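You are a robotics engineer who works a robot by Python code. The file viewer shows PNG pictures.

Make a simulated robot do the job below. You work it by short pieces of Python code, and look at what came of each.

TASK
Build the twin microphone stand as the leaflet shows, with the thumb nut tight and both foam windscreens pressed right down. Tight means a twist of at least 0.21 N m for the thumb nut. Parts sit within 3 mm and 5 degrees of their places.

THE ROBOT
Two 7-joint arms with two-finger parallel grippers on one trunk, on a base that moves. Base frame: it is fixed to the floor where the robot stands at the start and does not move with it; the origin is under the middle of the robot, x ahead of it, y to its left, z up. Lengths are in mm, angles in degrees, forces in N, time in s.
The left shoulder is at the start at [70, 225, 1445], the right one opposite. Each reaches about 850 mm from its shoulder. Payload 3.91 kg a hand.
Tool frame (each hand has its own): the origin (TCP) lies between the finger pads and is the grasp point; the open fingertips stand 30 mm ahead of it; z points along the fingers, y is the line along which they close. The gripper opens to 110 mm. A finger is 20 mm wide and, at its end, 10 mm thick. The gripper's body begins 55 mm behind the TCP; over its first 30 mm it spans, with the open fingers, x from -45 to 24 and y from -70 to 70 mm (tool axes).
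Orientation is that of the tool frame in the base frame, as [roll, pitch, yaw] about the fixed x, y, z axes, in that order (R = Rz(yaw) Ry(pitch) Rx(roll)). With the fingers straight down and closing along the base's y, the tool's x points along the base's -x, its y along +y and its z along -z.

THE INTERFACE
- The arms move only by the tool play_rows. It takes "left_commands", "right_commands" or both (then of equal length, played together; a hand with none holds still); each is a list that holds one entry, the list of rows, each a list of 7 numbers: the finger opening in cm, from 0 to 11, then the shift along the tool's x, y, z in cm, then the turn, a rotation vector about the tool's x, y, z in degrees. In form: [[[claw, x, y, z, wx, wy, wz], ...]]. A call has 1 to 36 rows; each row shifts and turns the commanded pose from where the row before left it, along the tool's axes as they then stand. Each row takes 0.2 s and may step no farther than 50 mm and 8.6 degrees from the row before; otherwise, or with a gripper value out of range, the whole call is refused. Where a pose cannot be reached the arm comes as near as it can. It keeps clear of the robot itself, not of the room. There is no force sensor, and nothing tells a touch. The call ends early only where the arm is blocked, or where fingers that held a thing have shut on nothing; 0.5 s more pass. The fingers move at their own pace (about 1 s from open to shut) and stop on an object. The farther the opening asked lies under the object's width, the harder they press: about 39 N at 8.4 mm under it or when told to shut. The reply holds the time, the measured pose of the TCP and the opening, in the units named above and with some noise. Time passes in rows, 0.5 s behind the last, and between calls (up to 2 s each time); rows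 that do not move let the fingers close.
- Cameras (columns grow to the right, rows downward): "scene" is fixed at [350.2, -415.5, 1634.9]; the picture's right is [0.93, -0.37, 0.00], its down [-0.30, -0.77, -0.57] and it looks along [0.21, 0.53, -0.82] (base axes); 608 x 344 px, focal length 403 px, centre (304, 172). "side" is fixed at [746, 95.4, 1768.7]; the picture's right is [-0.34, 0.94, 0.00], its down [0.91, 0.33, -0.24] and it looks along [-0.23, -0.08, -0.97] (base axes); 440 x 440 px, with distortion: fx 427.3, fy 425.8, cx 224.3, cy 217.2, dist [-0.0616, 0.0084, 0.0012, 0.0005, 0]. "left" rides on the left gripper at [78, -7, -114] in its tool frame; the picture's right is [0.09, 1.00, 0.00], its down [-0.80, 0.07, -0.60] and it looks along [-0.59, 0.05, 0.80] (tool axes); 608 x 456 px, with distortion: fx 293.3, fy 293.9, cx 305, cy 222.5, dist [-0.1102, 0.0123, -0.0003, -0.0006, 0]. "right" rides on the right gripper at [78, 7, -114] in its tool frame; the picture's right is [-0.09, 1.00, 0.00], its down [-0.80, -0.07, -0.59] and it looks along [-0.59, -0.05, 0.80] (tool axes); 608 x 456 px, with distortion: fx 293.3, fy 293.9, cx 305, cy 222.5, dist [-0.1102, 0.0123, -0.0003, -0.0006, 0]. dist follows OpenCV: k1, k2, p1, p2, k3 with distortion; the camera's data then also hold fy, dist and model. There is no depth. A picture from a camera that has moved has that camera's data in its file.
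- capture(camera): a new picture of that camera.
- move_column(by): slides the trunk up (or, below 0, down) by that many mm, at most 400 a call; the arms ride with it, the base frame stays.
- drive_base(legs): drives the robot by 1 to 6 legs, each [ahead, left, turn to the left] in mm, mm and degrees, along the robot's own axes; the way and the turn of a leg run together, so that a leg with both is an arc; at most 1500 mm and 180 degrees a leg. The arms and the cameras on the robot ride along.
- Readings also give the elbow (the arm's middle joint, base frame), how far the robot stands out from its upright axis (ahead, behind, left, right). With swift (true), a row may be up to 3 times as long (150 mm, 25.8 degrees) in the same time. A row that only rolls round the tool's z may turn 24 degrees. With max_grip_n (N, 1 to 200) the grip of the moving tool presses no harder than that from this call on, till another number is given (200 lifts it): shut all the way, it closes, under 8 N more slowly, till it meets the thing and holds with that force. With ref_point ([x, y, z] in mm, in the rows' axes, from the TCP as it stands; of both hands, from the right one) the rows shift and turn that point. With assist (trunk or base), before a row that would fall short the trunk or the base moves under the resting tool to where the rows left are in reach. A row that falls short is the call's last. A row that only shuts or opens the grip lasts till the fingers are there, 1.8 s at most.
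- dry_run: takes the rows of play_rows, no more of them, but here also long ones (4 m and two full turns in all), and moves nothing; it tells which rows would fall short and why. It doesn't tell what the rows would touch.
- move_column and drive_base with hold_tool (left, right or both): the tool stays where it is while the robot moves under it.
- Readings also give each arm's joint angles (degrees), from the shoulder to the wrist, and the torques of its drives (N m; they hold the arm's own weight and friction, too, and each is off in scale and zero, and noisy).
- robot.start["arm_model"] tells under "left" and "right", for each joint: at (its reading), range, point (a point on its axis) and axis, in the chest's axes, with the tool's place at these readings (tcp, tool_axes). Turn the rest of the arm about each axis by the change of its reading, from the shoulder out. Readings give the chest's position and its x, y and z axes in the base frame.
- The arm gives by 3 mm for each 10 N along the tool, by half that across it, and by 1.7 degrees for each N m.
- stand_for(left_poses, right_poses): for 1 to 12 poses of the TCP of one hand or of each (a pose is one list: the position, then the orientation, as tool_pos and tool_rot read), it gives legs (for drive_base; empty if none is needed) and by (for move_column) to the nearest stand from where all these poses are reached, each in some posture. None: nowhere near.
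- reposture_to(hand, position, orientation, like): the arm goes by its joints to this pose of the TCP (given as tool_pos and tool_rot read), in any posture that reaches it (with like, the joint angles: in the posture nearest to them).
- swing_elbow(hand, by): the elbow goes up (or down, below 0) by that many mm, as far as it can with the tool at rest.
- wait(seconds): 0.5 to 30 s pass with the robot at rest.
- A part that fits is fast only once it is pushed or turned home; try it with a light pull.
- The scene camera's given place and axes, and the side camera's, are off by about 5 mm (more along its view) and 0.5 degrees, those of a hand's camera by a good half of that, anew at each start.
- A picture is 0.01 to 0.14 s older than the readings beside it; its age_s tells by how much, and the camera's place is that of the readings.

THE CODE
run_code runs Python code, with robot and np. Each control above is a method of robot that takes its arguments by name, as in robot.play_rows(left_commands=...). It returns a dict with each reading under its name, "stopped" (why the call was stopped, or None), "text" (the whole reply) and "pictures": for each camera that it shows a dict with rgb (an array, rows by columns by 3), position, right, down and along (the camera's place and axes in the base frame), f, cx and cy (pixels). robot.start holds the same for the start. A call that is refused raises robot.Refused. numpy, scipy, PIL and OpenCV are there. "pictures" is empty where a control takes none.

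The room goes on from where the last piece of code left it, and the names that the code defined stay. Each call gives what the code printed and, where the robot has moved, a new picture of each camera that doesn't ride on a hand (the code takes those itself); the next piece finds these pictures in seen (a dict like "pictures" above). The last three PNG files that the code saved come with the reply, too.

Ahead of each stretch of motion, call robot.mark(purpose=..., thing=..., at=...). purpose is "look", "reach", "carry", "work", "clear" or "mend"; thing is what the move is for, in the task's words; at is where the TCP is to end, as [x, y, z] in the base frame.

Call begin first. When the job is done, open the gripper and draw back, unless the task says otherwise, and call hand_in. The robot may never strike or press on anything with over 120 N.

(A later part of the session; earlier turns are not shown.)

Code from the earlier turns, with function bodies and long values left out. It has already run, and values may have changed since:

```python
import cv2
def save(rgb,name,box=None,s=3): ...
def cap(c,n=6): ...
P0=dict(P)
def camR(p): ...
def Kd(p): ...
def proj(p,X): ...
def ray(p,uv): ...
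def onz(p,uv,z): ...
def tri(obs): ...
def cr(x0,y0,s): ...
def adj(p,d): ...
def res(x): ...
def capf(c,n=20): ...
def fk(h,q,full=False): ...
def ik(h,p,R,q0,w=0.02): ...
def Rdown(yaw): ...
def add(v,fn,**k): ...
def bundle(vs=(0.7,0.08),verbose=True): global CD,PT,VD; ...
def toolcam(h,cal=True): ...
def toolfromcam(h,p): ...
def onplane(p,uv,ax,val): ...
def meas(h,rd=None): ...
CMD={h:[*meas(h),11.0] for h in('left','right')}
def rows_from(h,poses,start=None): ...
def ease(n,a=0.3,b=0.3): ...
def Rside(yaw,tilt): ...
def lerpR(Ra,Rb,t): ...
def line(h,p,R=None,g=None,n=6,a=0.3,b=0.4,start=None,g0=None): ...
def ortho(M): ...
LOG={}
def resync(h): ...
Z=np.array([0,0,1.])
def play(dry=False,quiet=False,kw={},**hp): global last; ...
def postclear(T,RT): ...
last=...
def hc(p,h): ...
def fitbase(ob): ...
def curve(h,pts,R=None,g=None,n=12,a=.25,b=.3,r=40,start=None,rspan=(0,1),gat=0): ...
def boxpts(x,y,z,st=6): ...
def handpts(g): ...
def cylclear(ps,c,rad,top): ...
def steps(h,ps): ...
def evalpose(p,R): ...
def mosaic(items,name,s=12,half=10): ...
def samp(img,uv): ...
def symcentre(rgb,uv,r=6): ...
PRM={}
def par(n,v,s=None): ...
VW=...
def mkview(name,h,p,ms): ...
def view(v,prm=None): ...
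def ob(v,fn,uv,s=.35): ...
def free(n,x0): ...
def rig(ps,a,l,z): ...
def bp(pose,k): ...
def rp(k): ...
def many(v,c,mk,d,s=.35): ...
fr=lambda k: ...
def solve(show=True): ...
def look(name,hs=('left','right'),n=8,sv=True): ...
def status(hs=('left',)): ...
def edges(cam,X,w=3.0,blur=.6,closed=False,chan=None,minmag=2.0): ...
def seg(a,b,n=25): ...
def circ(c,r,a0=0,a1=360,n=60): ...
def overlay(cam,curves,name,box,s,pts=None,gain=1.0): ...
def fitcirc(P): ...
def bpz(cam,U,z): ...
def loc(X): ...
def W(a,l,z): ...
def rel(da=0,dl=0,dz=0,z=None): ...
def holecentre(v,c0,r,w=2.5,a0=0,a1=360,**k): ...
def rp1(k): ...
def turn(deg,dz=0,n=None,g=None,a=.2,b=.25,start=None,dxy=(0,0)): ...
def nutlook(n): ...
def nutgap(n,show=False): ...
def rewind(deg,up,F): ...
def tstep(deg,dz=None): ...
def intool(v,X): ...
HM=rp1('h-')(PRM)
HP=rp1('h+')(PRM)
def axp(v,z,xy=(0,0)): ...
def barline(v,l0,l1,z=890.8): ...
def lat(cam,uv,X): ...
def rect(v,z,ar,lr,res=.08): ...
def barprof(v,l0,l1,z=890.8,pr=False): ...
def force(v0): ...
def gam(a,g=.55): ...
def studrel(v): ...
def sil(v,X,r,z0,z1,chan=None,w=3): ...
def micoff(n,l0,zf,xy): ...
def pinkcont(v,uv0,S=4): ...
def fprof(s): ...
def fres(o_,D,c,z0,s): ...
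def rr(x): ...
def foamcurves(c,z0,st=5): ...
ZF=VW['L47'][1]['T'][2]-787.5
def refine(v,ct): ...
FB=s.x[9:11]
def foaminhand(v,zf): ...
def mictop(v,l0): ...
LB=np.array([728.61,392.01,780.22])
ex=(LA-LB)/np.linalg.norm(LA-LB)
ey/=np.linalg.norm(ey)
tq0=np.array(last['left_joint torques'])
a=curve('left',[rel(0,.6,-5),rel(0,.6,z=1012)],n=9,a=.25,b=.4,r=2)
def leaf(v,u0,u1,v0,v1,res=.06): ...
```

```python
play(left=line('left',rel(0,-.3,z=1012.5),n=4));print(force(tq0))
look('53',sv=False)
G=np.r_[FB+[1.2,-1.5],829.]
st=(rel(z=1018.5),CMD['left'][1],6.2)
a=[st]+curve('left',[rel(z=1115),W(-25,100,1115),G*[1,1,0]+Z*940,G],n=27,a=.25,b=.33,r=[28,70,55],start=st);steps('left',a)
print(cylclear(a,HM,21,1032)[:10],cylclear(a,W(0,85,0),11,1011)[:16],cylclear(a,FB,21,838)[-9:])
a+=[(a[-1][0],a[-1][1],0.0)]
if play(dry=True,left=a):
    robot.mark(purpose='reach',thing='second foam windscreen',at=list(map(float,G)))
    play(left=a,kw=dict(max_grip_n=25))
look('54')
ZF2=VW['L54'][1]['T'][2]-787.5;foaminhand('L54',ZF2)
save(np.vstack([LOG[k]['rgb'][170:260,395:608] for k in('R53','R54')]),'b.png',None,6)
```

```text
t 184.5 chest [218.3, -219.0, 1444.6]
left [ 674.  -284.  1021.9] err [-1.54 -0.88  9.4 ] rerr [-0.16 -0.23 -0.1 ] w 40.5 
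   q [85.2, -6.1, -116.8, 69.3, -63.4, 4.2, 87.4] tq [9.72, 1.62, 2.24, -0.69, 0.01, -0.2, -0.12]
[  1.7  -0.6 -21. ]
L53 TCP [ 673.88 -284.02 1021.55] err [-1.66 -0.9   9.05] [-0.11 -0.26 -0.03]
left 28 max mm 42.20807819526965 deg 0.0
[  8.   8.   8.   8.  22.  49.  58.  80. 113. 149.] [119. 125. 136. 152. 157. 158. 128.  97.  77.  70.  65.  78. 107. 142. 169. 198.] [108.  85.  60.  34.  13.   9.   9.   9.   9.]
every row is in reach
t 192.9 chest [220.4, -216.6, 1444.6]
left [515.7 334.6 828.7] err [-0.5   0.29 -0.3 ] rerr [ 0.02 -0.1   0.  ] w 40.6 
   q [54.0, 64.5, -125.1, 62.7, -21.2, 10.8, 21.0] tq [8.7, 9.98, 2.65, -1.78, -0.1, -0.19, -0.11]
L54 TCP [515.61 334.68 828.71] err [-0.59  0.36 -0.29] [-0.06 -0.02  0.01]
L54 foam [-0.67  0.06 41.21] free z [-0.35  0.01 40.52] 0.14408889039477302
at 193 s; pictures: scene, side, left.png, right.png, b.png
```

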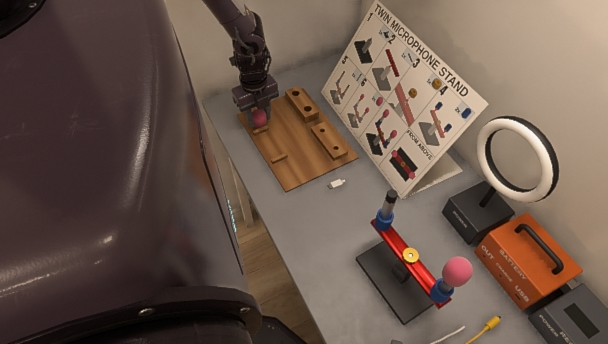

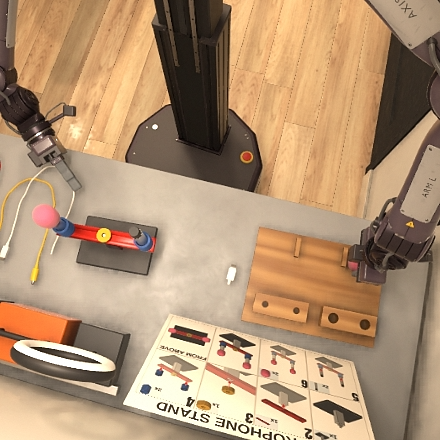

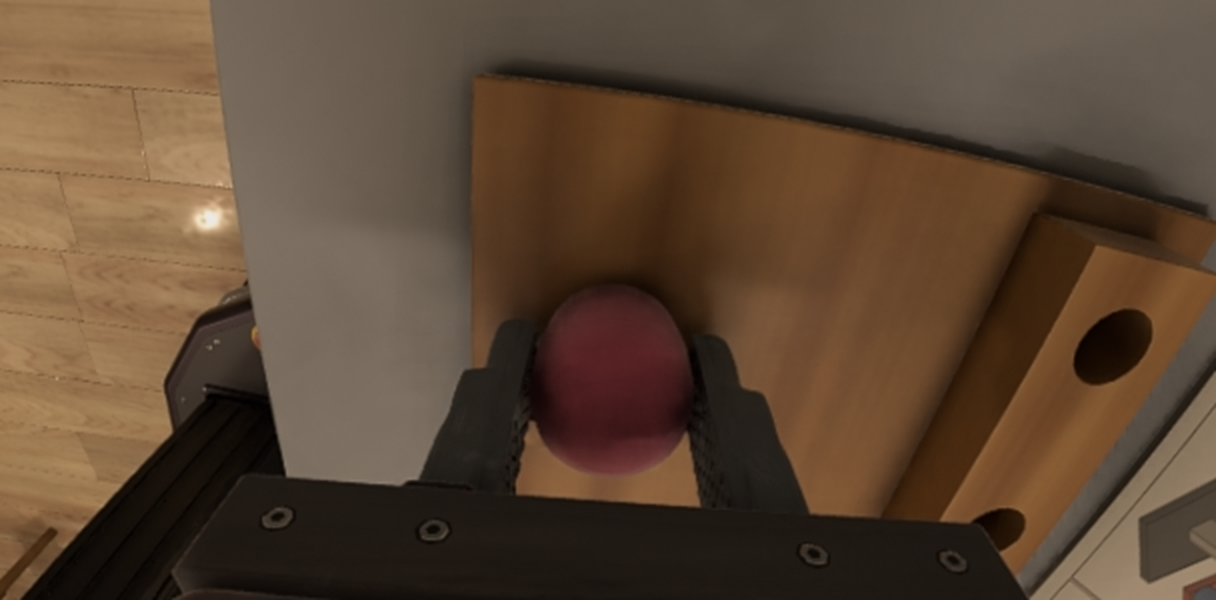

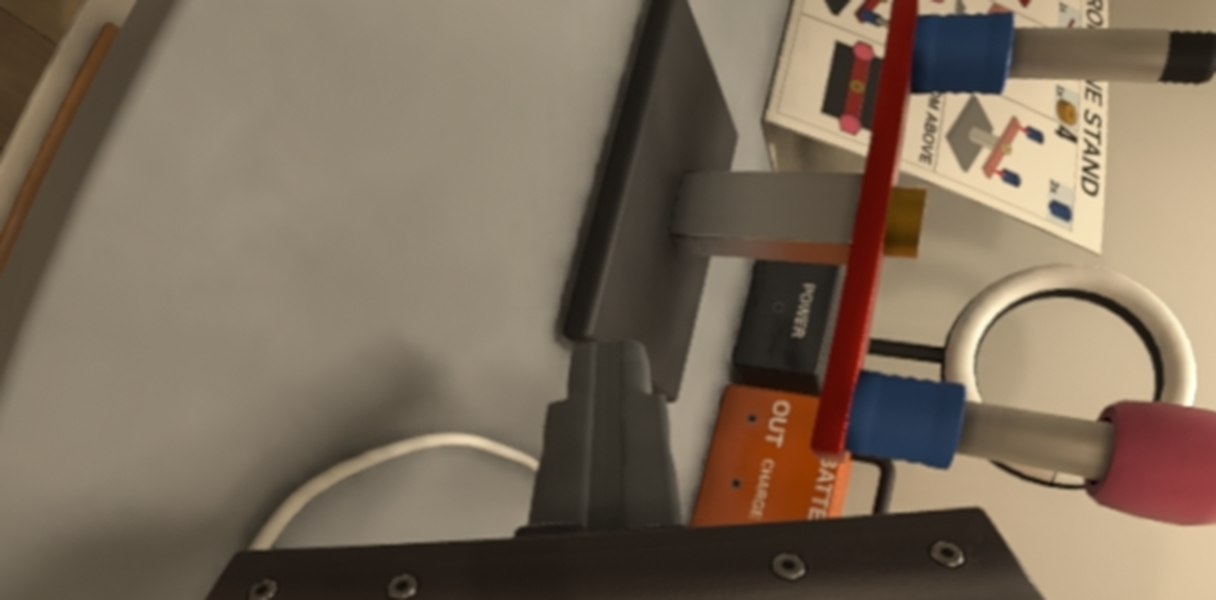

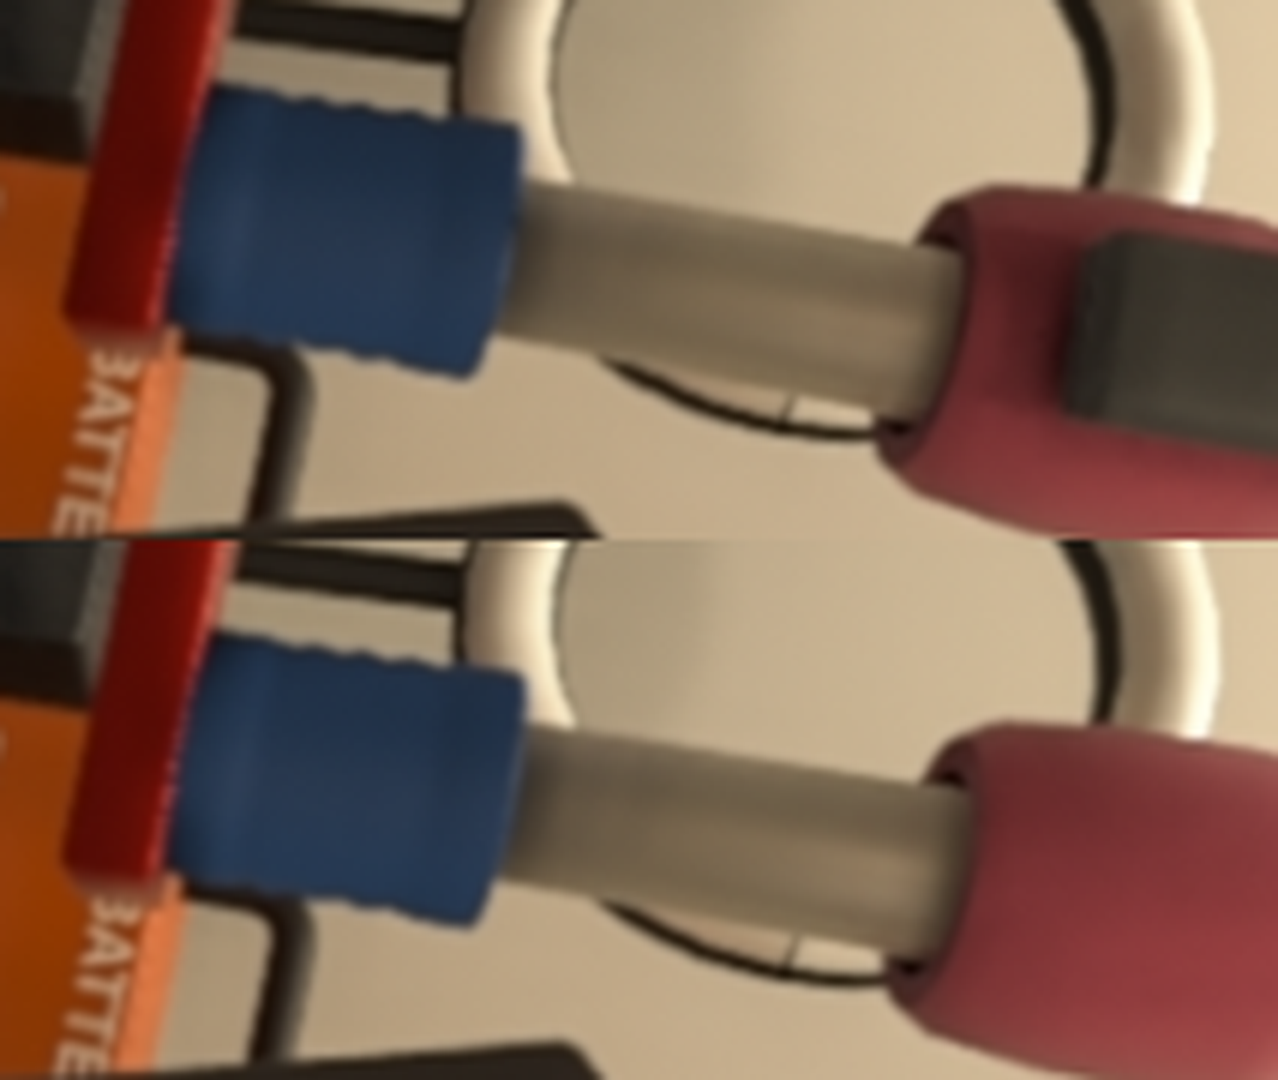

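```python
T2=W(2.2,86.0,1098)
b=curve('left',[G*[1,1,0]+Z*930,[600,80,1112],T2*[1,1,0]+Z*1112,T2],n=23,a=.25,b=.3,r=[60,90,14]);steps('left',b)
print([(round(np.linalg.norm(p[:2]-HP[:2])),round(p[2]-ZF2-1011)) for p,R,g in b[12:20]])
if play(dry=True,left=b):
    robot.mark(purpose='carry',thing='second foam windscreen, onto the left-hand microphone',at=list(map(float,T2)))
    play(left=b)
look('55',sv=False)
Fp,E=foaminhand('L55',ZF2);mt=mictop('L55',85);print('foam',loc(Fp),'move',mt-loc(Fp)[:2])
overlay(view('L55'),[circ(W(*mt,1010.4),9.1)],'a.png',(255,70,365,250),6,E,gain=1.5)
```

```text
left 23 max mm 35.23552568509627 deg 0.0
[(234, 33), (202, 46), (168, 54), (133, 59), (98, 60), (67, 60), (42, 60), (22, 60)]
every row is in reach
t 198.7 chest [222.1, -218.6, 1443.7]
left [ 644.9 -114.3 1099.1] err [-1.67  0.84  1.1 ] rerr [ 0.02 -0.1   0.  ] w 40.6 
   q [94.2, 30.2, -110.4, 106.0, -71.3, -1.6, 84.7] tq [15.88, 1.39, 8.16, 0.14, -0.12, -0.19, -0.05]
L55 TCP [ 644.91 -114.24 1099.07] err [-1.66  0.91  1.07] [ 0.01 -0.1   0.02]
L55 foam [-0.42 -0.09 41.21] free z [ 0.05 -0.16 40.15] 0.23957799309187777
mic top [-1.6  87.05] [7.07 0.17] collar [ 1.02 86.46] [9.93 0.07]
foam [   0.7    86.76 1057.86] move [-2.31  0.29]
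at 199 s; pictures: scene, side, a.png
```

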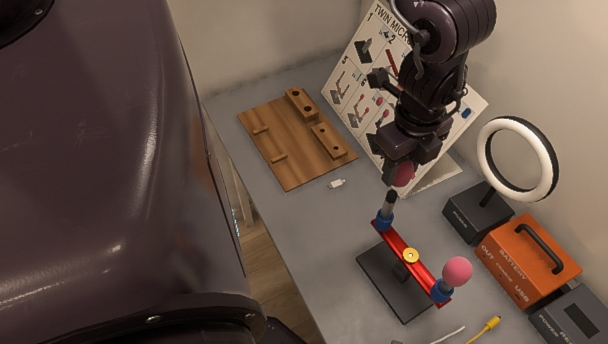

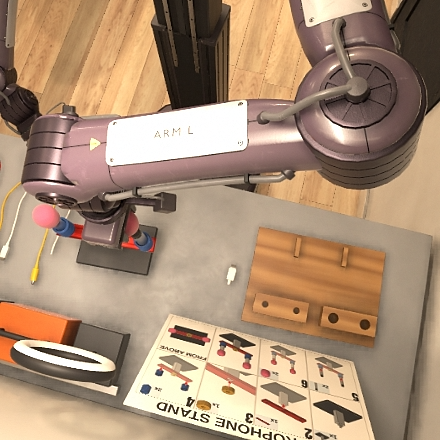

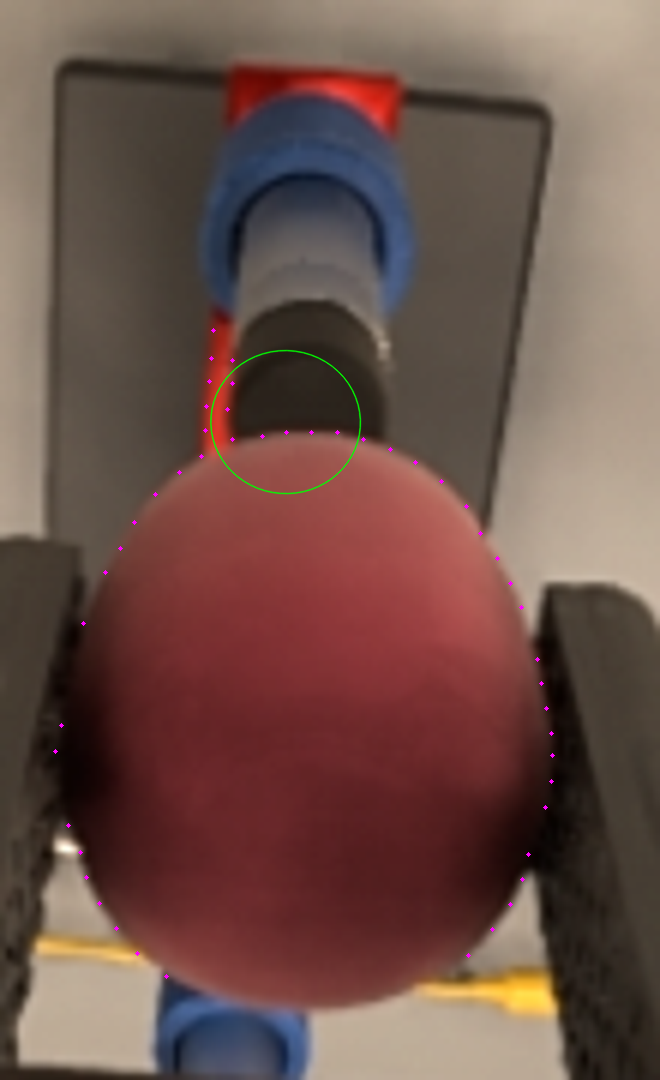

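```python
tq0=np.array(last['left_joint torques'])
a=curve('left',[rel(.3,-.3,-20),rel(.3,-.3,z=1042)],n=8,a=.2,b=.75,r=5)
play(left=a);F_=force(tq0);print(F_)
if F_[2]>-6 and last['left_tool_pos'][2]<1045.5:
    tq0=np.array(last['left_joint torques'])
    robot.mark(purpose='work',thing='second foam windscreen, press it right down',at=[*map(float,HP[:2]),1021.])
    play(left=line('left',rel(z=1008),n=10,a=.2,b=.45),kw=dict(max_grip_n=200));print(force(tq0))
look('56',sv=False)
overlay(view('R56'),[circ(W(0,l,z),r) for l in(-85,85.5) for z,r in((930.3,17),(980.3,12.5))],'b.png',(395,0,608,260),5)
```

```text
t 200.6 chest [220.5, -219.0, 1444.9]
left [ 645.6 -114.9 1042.5] err [-1.32  0.49  0.5 ] rerr [ 0.02 -0.1   0.  ] w 40.6 
   q [88.1, 27.7, -114.4, 100.2, -65.2, -6.1, 81.3] tq [15.34, 0.79, 7.63, 0.61, 0.07, -0.2, -0.1]
[-0.7 -0.8 -1.3]
t 202.7 chest [216.4, -218.4, 1446.0]
left [ 646.6 -117.  1021. ] err [-0.32 -1.61 13.  ] rerr [-0.05 -0.31 -0.2 ] w 40.6 
   q [85.3, 26.2, -115.1, 96.6, -63.2, -7.4, 79.3] tq [4.59, 1.39, -0.37, -0.99, 0.77, -0.42, -0.1]
[  2.4  -0.8 -32.5]
L56 TCP [ 646.54 -117.03 1020.99] err [-0.38 -1.65 12.99] [-0.05 -0.26 -0.2 ]
at 203 s; pictures: scene, side, b.png
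```

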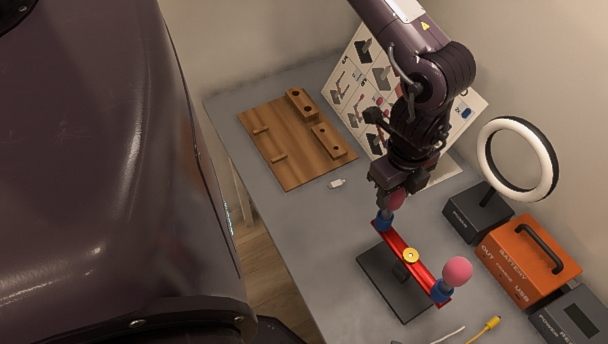

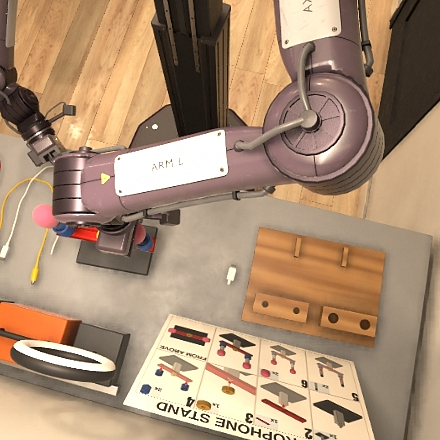

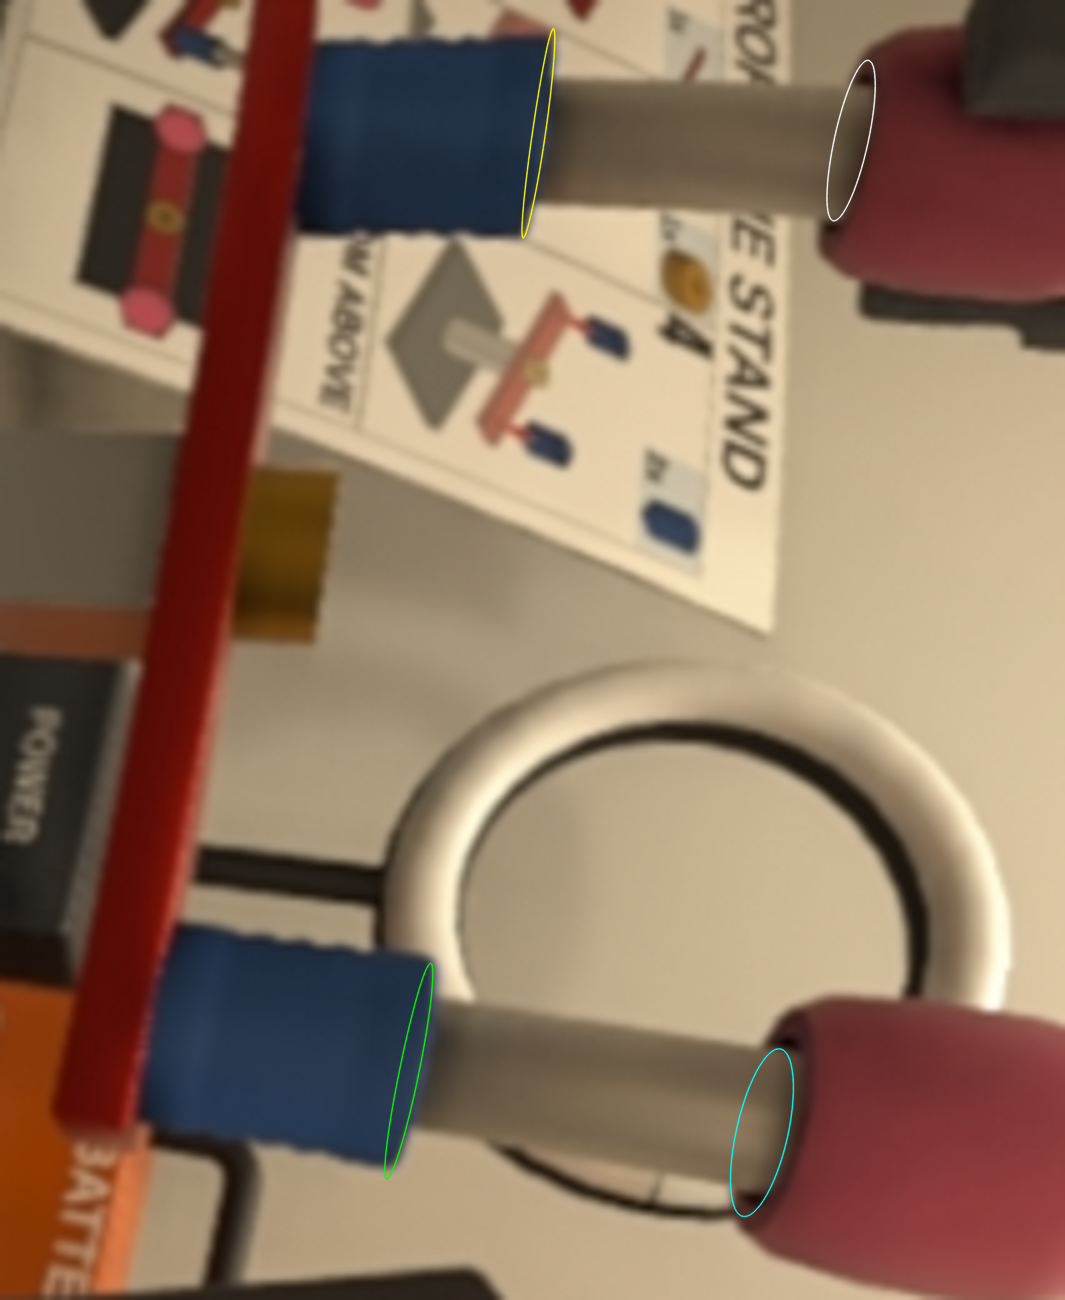

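```python
play(left=line('left',rel(z=1022.5),n=5,a=.2,b=.6));print(force(tq0))
look('57',sv=False)
save(np.vstack([LOG[k]['rgb'][0:75,425:608] for k in('R56','R57')]),'b.png',None,7)
save(np.hstack([gam(LOG[k]['rgb'][85:165,270:340]) for k in('L56','L57')]),'a.png',None,10)
```

```text
t 204.0 chest [221.2, -218.6, 1445.3]
left [ 644.9 -117.5 1023. ] err [-2.02 -2.11  0.5 ] rerr [-0.49 -0.09 -0.2 ] w 40.5 
   q [85.5, 27.3, -114.9, 98.1, -63.2, -7.8, 79.7] tq [15.45, 2.18, 6.97, 0.54, -0.69, 0.0, -0.11]
[-1.2  3.3  2.1]
L57 TCP [ 644.77 -117.31 1022.86] err [-2.15 -1.93  0.36] [-0.45 -0.04 -0.11]
at 204 s; pictures: scene, side, b.png, a.png
```

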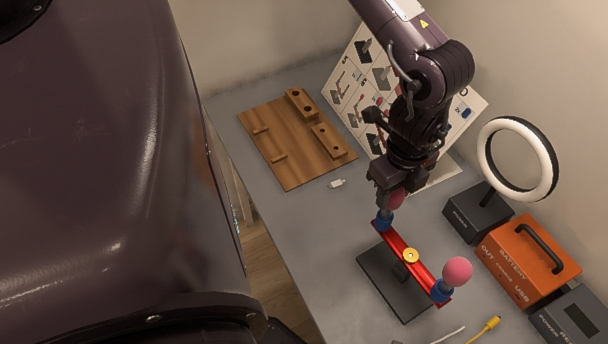

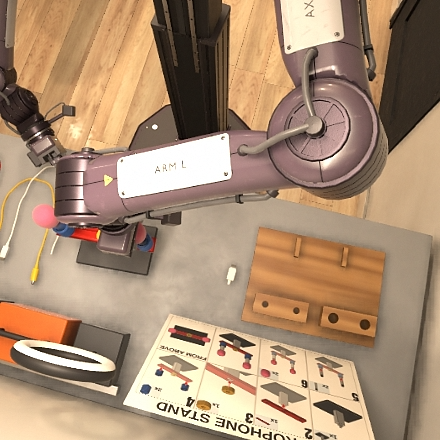

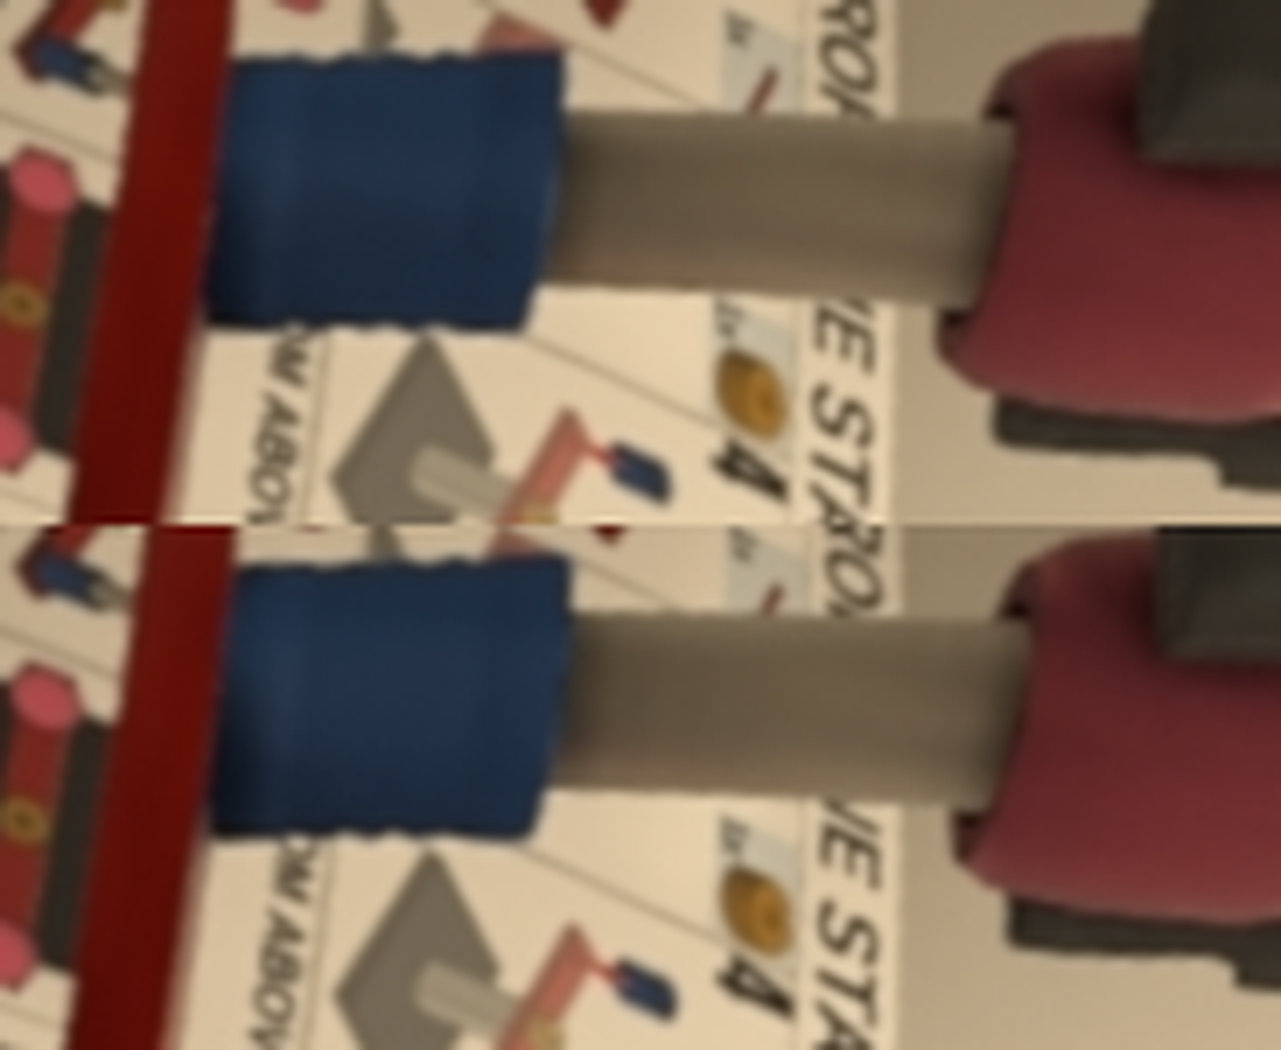

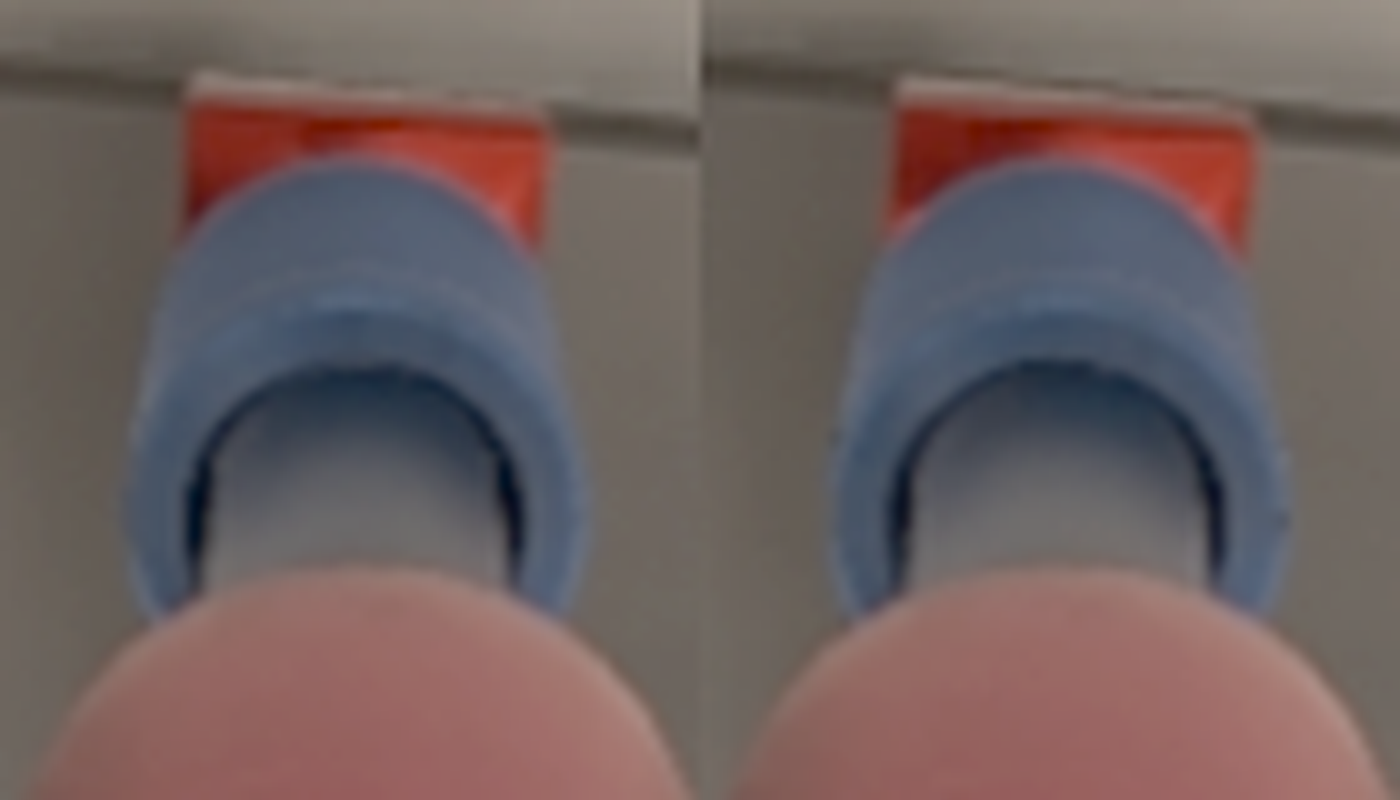

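```python
a=line('left',rel(0,-.5,z=1014.5),n=3);a+=line('left',rel(0,-.5,z=1018.5),n=1,start=a[-1])
play(left=a);print(force(tq0))
st=(CMD['left'][0],CMD['left'][1],8.0)
END=np.array([575,40,1095.])
a=[st]+curve('left',[rel(z=1112),END],None,11.0,n=13,a=.35,b=.35,r=28,start=st);steps('left',a)
print(cylclear(a,HP,21,1033))
if play(dry=True,left=a):
    robot.mark(purpose='clear',thing='finished microphone stand',at=list(map(float,END)))
    play(left=a)
look('58',sv=False)
overlay(view('R58'),[circ(W(0,l,z),r) for l in(-85,85) for z,r in((930.3,17),(980.3,12.5))],'b.png',(395,0,608,260),5)
for l in(-85,85): print(l,[sil('R58',W(0,l,z0),r,z0,z1)[0] for r,z0,z1 in((17,893,897),(17,924,929),(10.8,934,944),(10.8,962,974))])
print('nut',sil('R58',W(.5,0,897),14.7,894,902,chan=[0,0,1])[0],'post',proj(view('R58'),W(0,0,830)))
SF={c:cap(c,10) for c in('scene','side')}
cs=adj(SF['scene'],PRM['c_scene']);cd=adj(SF['side'],PRM['c_side'])
cv=[circ(W(0,l,z),r) for l in(-85,85) for z,r in((1010.5,21),(890.8,17))]
overlay(cs,cv,'a.png',(345,165,495,335),6);overlay(cd,cv,'c.png',(20,190,175,285),8)
```

```text
t 205.2 chest [220.9, -218.6, 1445.8]
left [ 645.2 -117.7 1022.6] err [-1.8  -1.82  4.1 ] rerr [-0.41  0.03 -0.2 ] w 40.5 
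   q [85.2, 27.1, -114.7, 97.6, -63.4, -7.6, 79.4] tq [13.44, 2.11, 5.27, 0.34, -0.43, -0.44, -0.03]
[-0.5  2.8 -4.7]
left 14 max mm 28.334240115273698 deg 0.0
[ 16.  31.  31.  31.  33.  51.  56.  61.  73.  92. 111. 125. 135. 139.]
every row is in reach
t 209.8 chest [220.6, -217.3, 1445.0]
left [ 573.7   40.8 1095.2] err [-1.3  0.8  0.2] rerr [ 0.1   0.02 -0.1 ] w 109.7 
   q [98.0, 64.3, -118.2, 124.4, -70.5, -8.9, 67.5] tq [10.93, -0.51, 7.01, 0.69, -0.12, -0.03, -0.04]
L58 TCP [ 573.54   40.88 1095.03] err [-1.46  0.88  0.03] [ 0.07  0.02 -0.07]
-85 [array([ 0.47, 18.45]), array([ 2.13, 16.86]), array([nan, nan]), array([ 0.69, 12.23])]
85 [array([ 0.56, 16.52]), array([ 0.66, 16.57]), array([ 1.01, 10.26]), array([ 0.78, 10.39])]
nut [ 0.75 14.03] post [[374.46 108.04]]
at 210 s; pictures: scene, side, b.png, a.png, c.png
```

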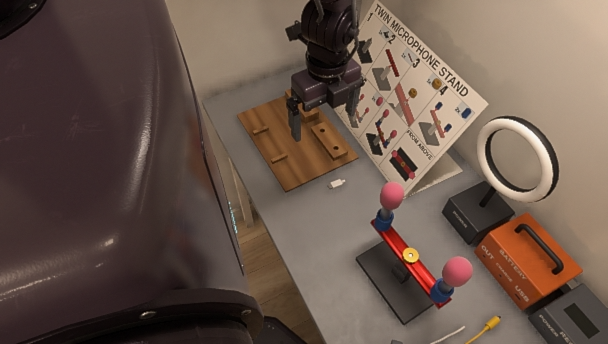

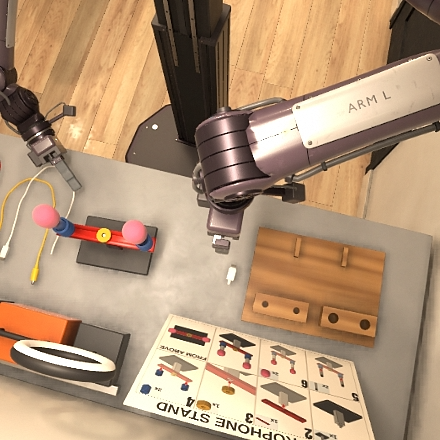

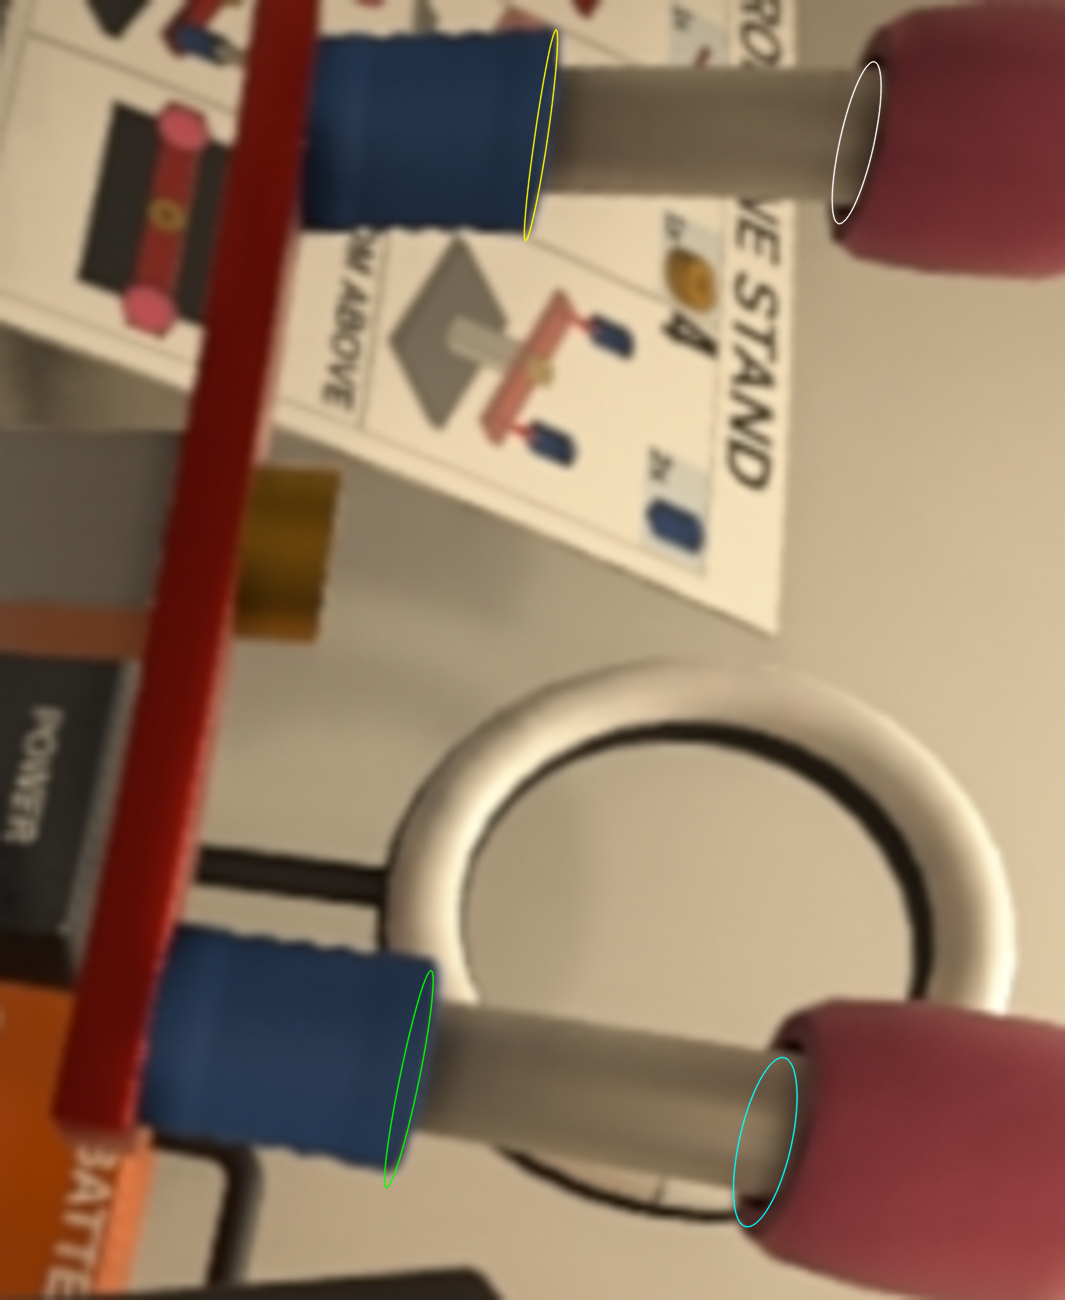

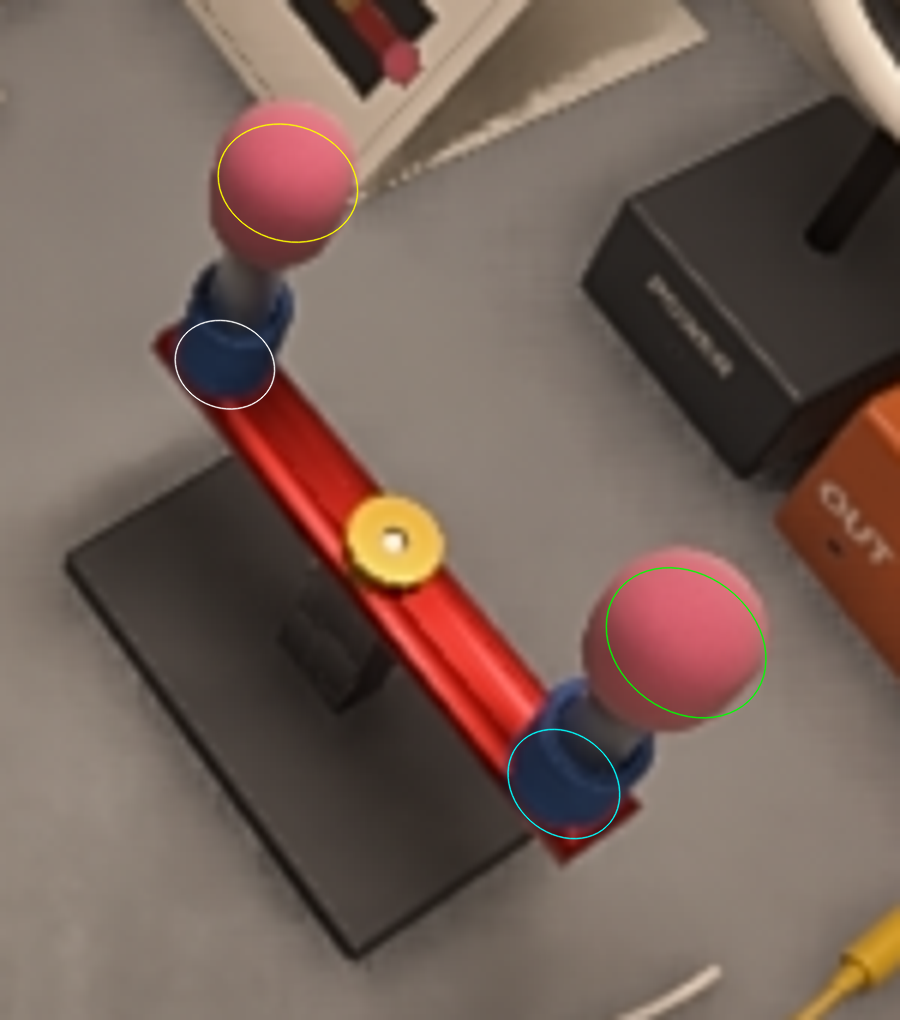

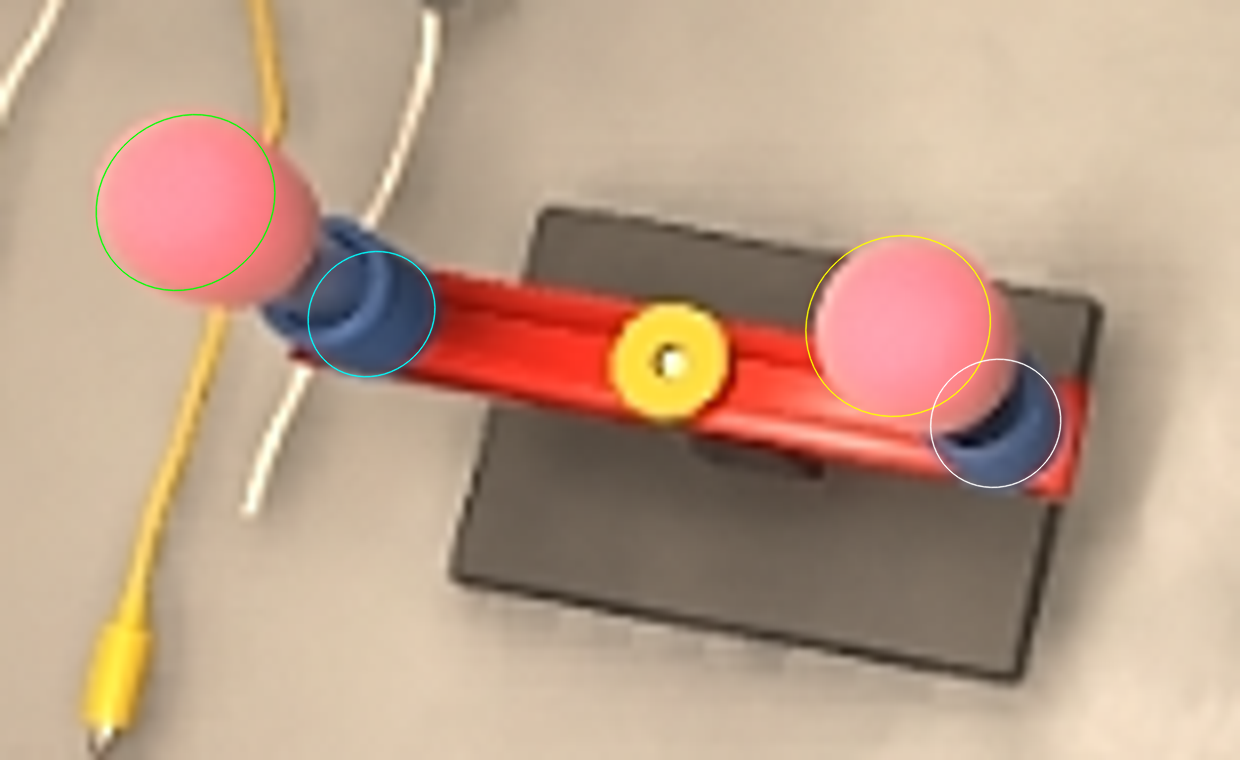

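```python
RE=np.array([535,-415,950.])
a=curve('right',[RE],None,11.0,n=8,a=.3,b=.4,gat=4);steps('right',a)
print([round((p+handpts(g)@R.T)[:,2].min()) for p,R,g in a],cylclear(a,HM,22,1033))
if play(dry=True,right=a):
    robot.mark(purpose='clear',thing='finished microphone stand',at=list(map(float,RE)))
    play(right=a,quiet=True);status(('left','right'))
SG={c:cap(c,8) for c in('scene','side')}
save(np.hstack([P0['side']['rgb'],SG['side']['rgb']]),'a.png',None,1.8)
save(np.hstack([P0['scene']['rgb'][:,230:],SG['scene']['rgb'][:,230:]]),'b.png',None,2.1)
```

```text
right 8 max mm 22.7831156934321 deg 0.0
[814, 827, 846, 864, 847, 862, 872, 876] [ 78.  85.  95. 106.  93. 102. 108. 110.]
every row is in reach
t 211.8 chest [220.3, -217.8, 1445.0]
left [ 573.8   40.4 1095.3] err [-1.2  0.4  0.3] rerr [ 0.1   0.02 -0.1 ] w 109.7 
   q [98.0, 64.2, -118.2, 124.3, -70.5, -8.9, 67.5] tq [10.85, 0.07, 6.81, 1.18, -0.07, -0.12, -0.09]
right [ 536.5 -414.9  951.2] err [1.5 0.1 1.2] rerr [-0.36  0.16  0.22] w 109.7 
   q [-33.9, 22.5, 11.1, 97.3, -56.4, 7.1, 86.1] tq [0.19, 4.17, 3.16, 7.19, -0.24, 0.87, 0.1]
at 212 s; pictures: scene, side, a.png, b.png
```

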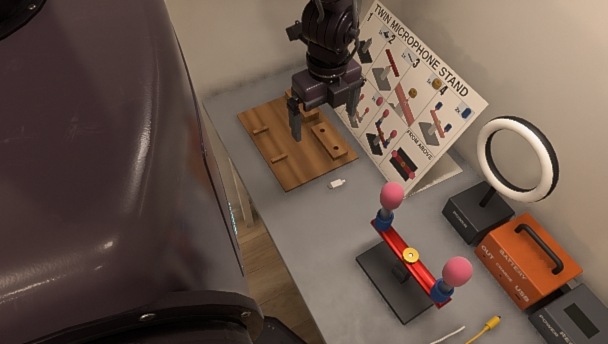

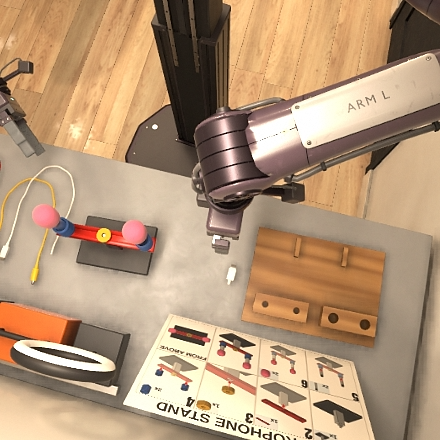

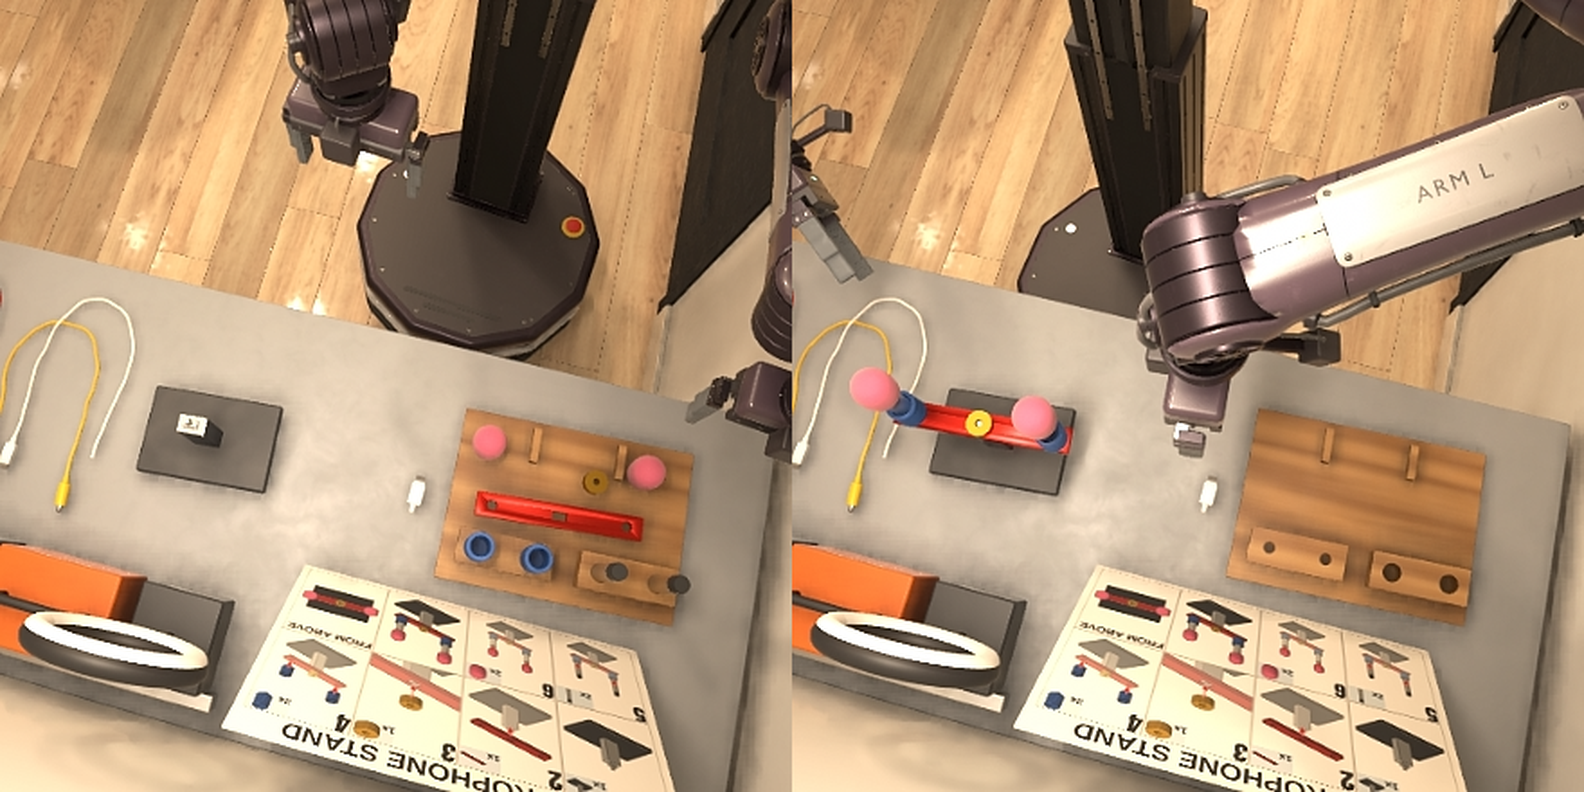

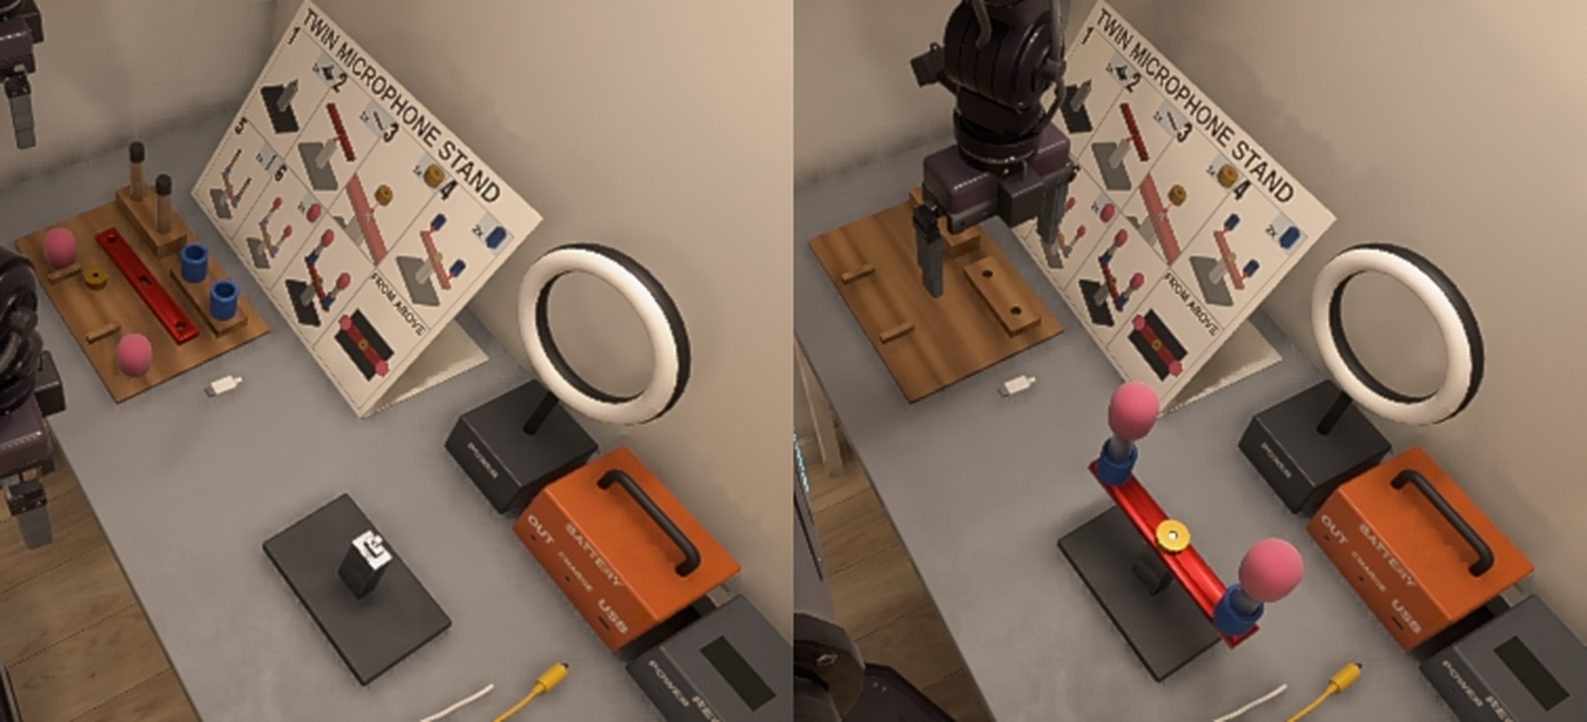

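Request:
hand_in()

```text
Handed in.
```

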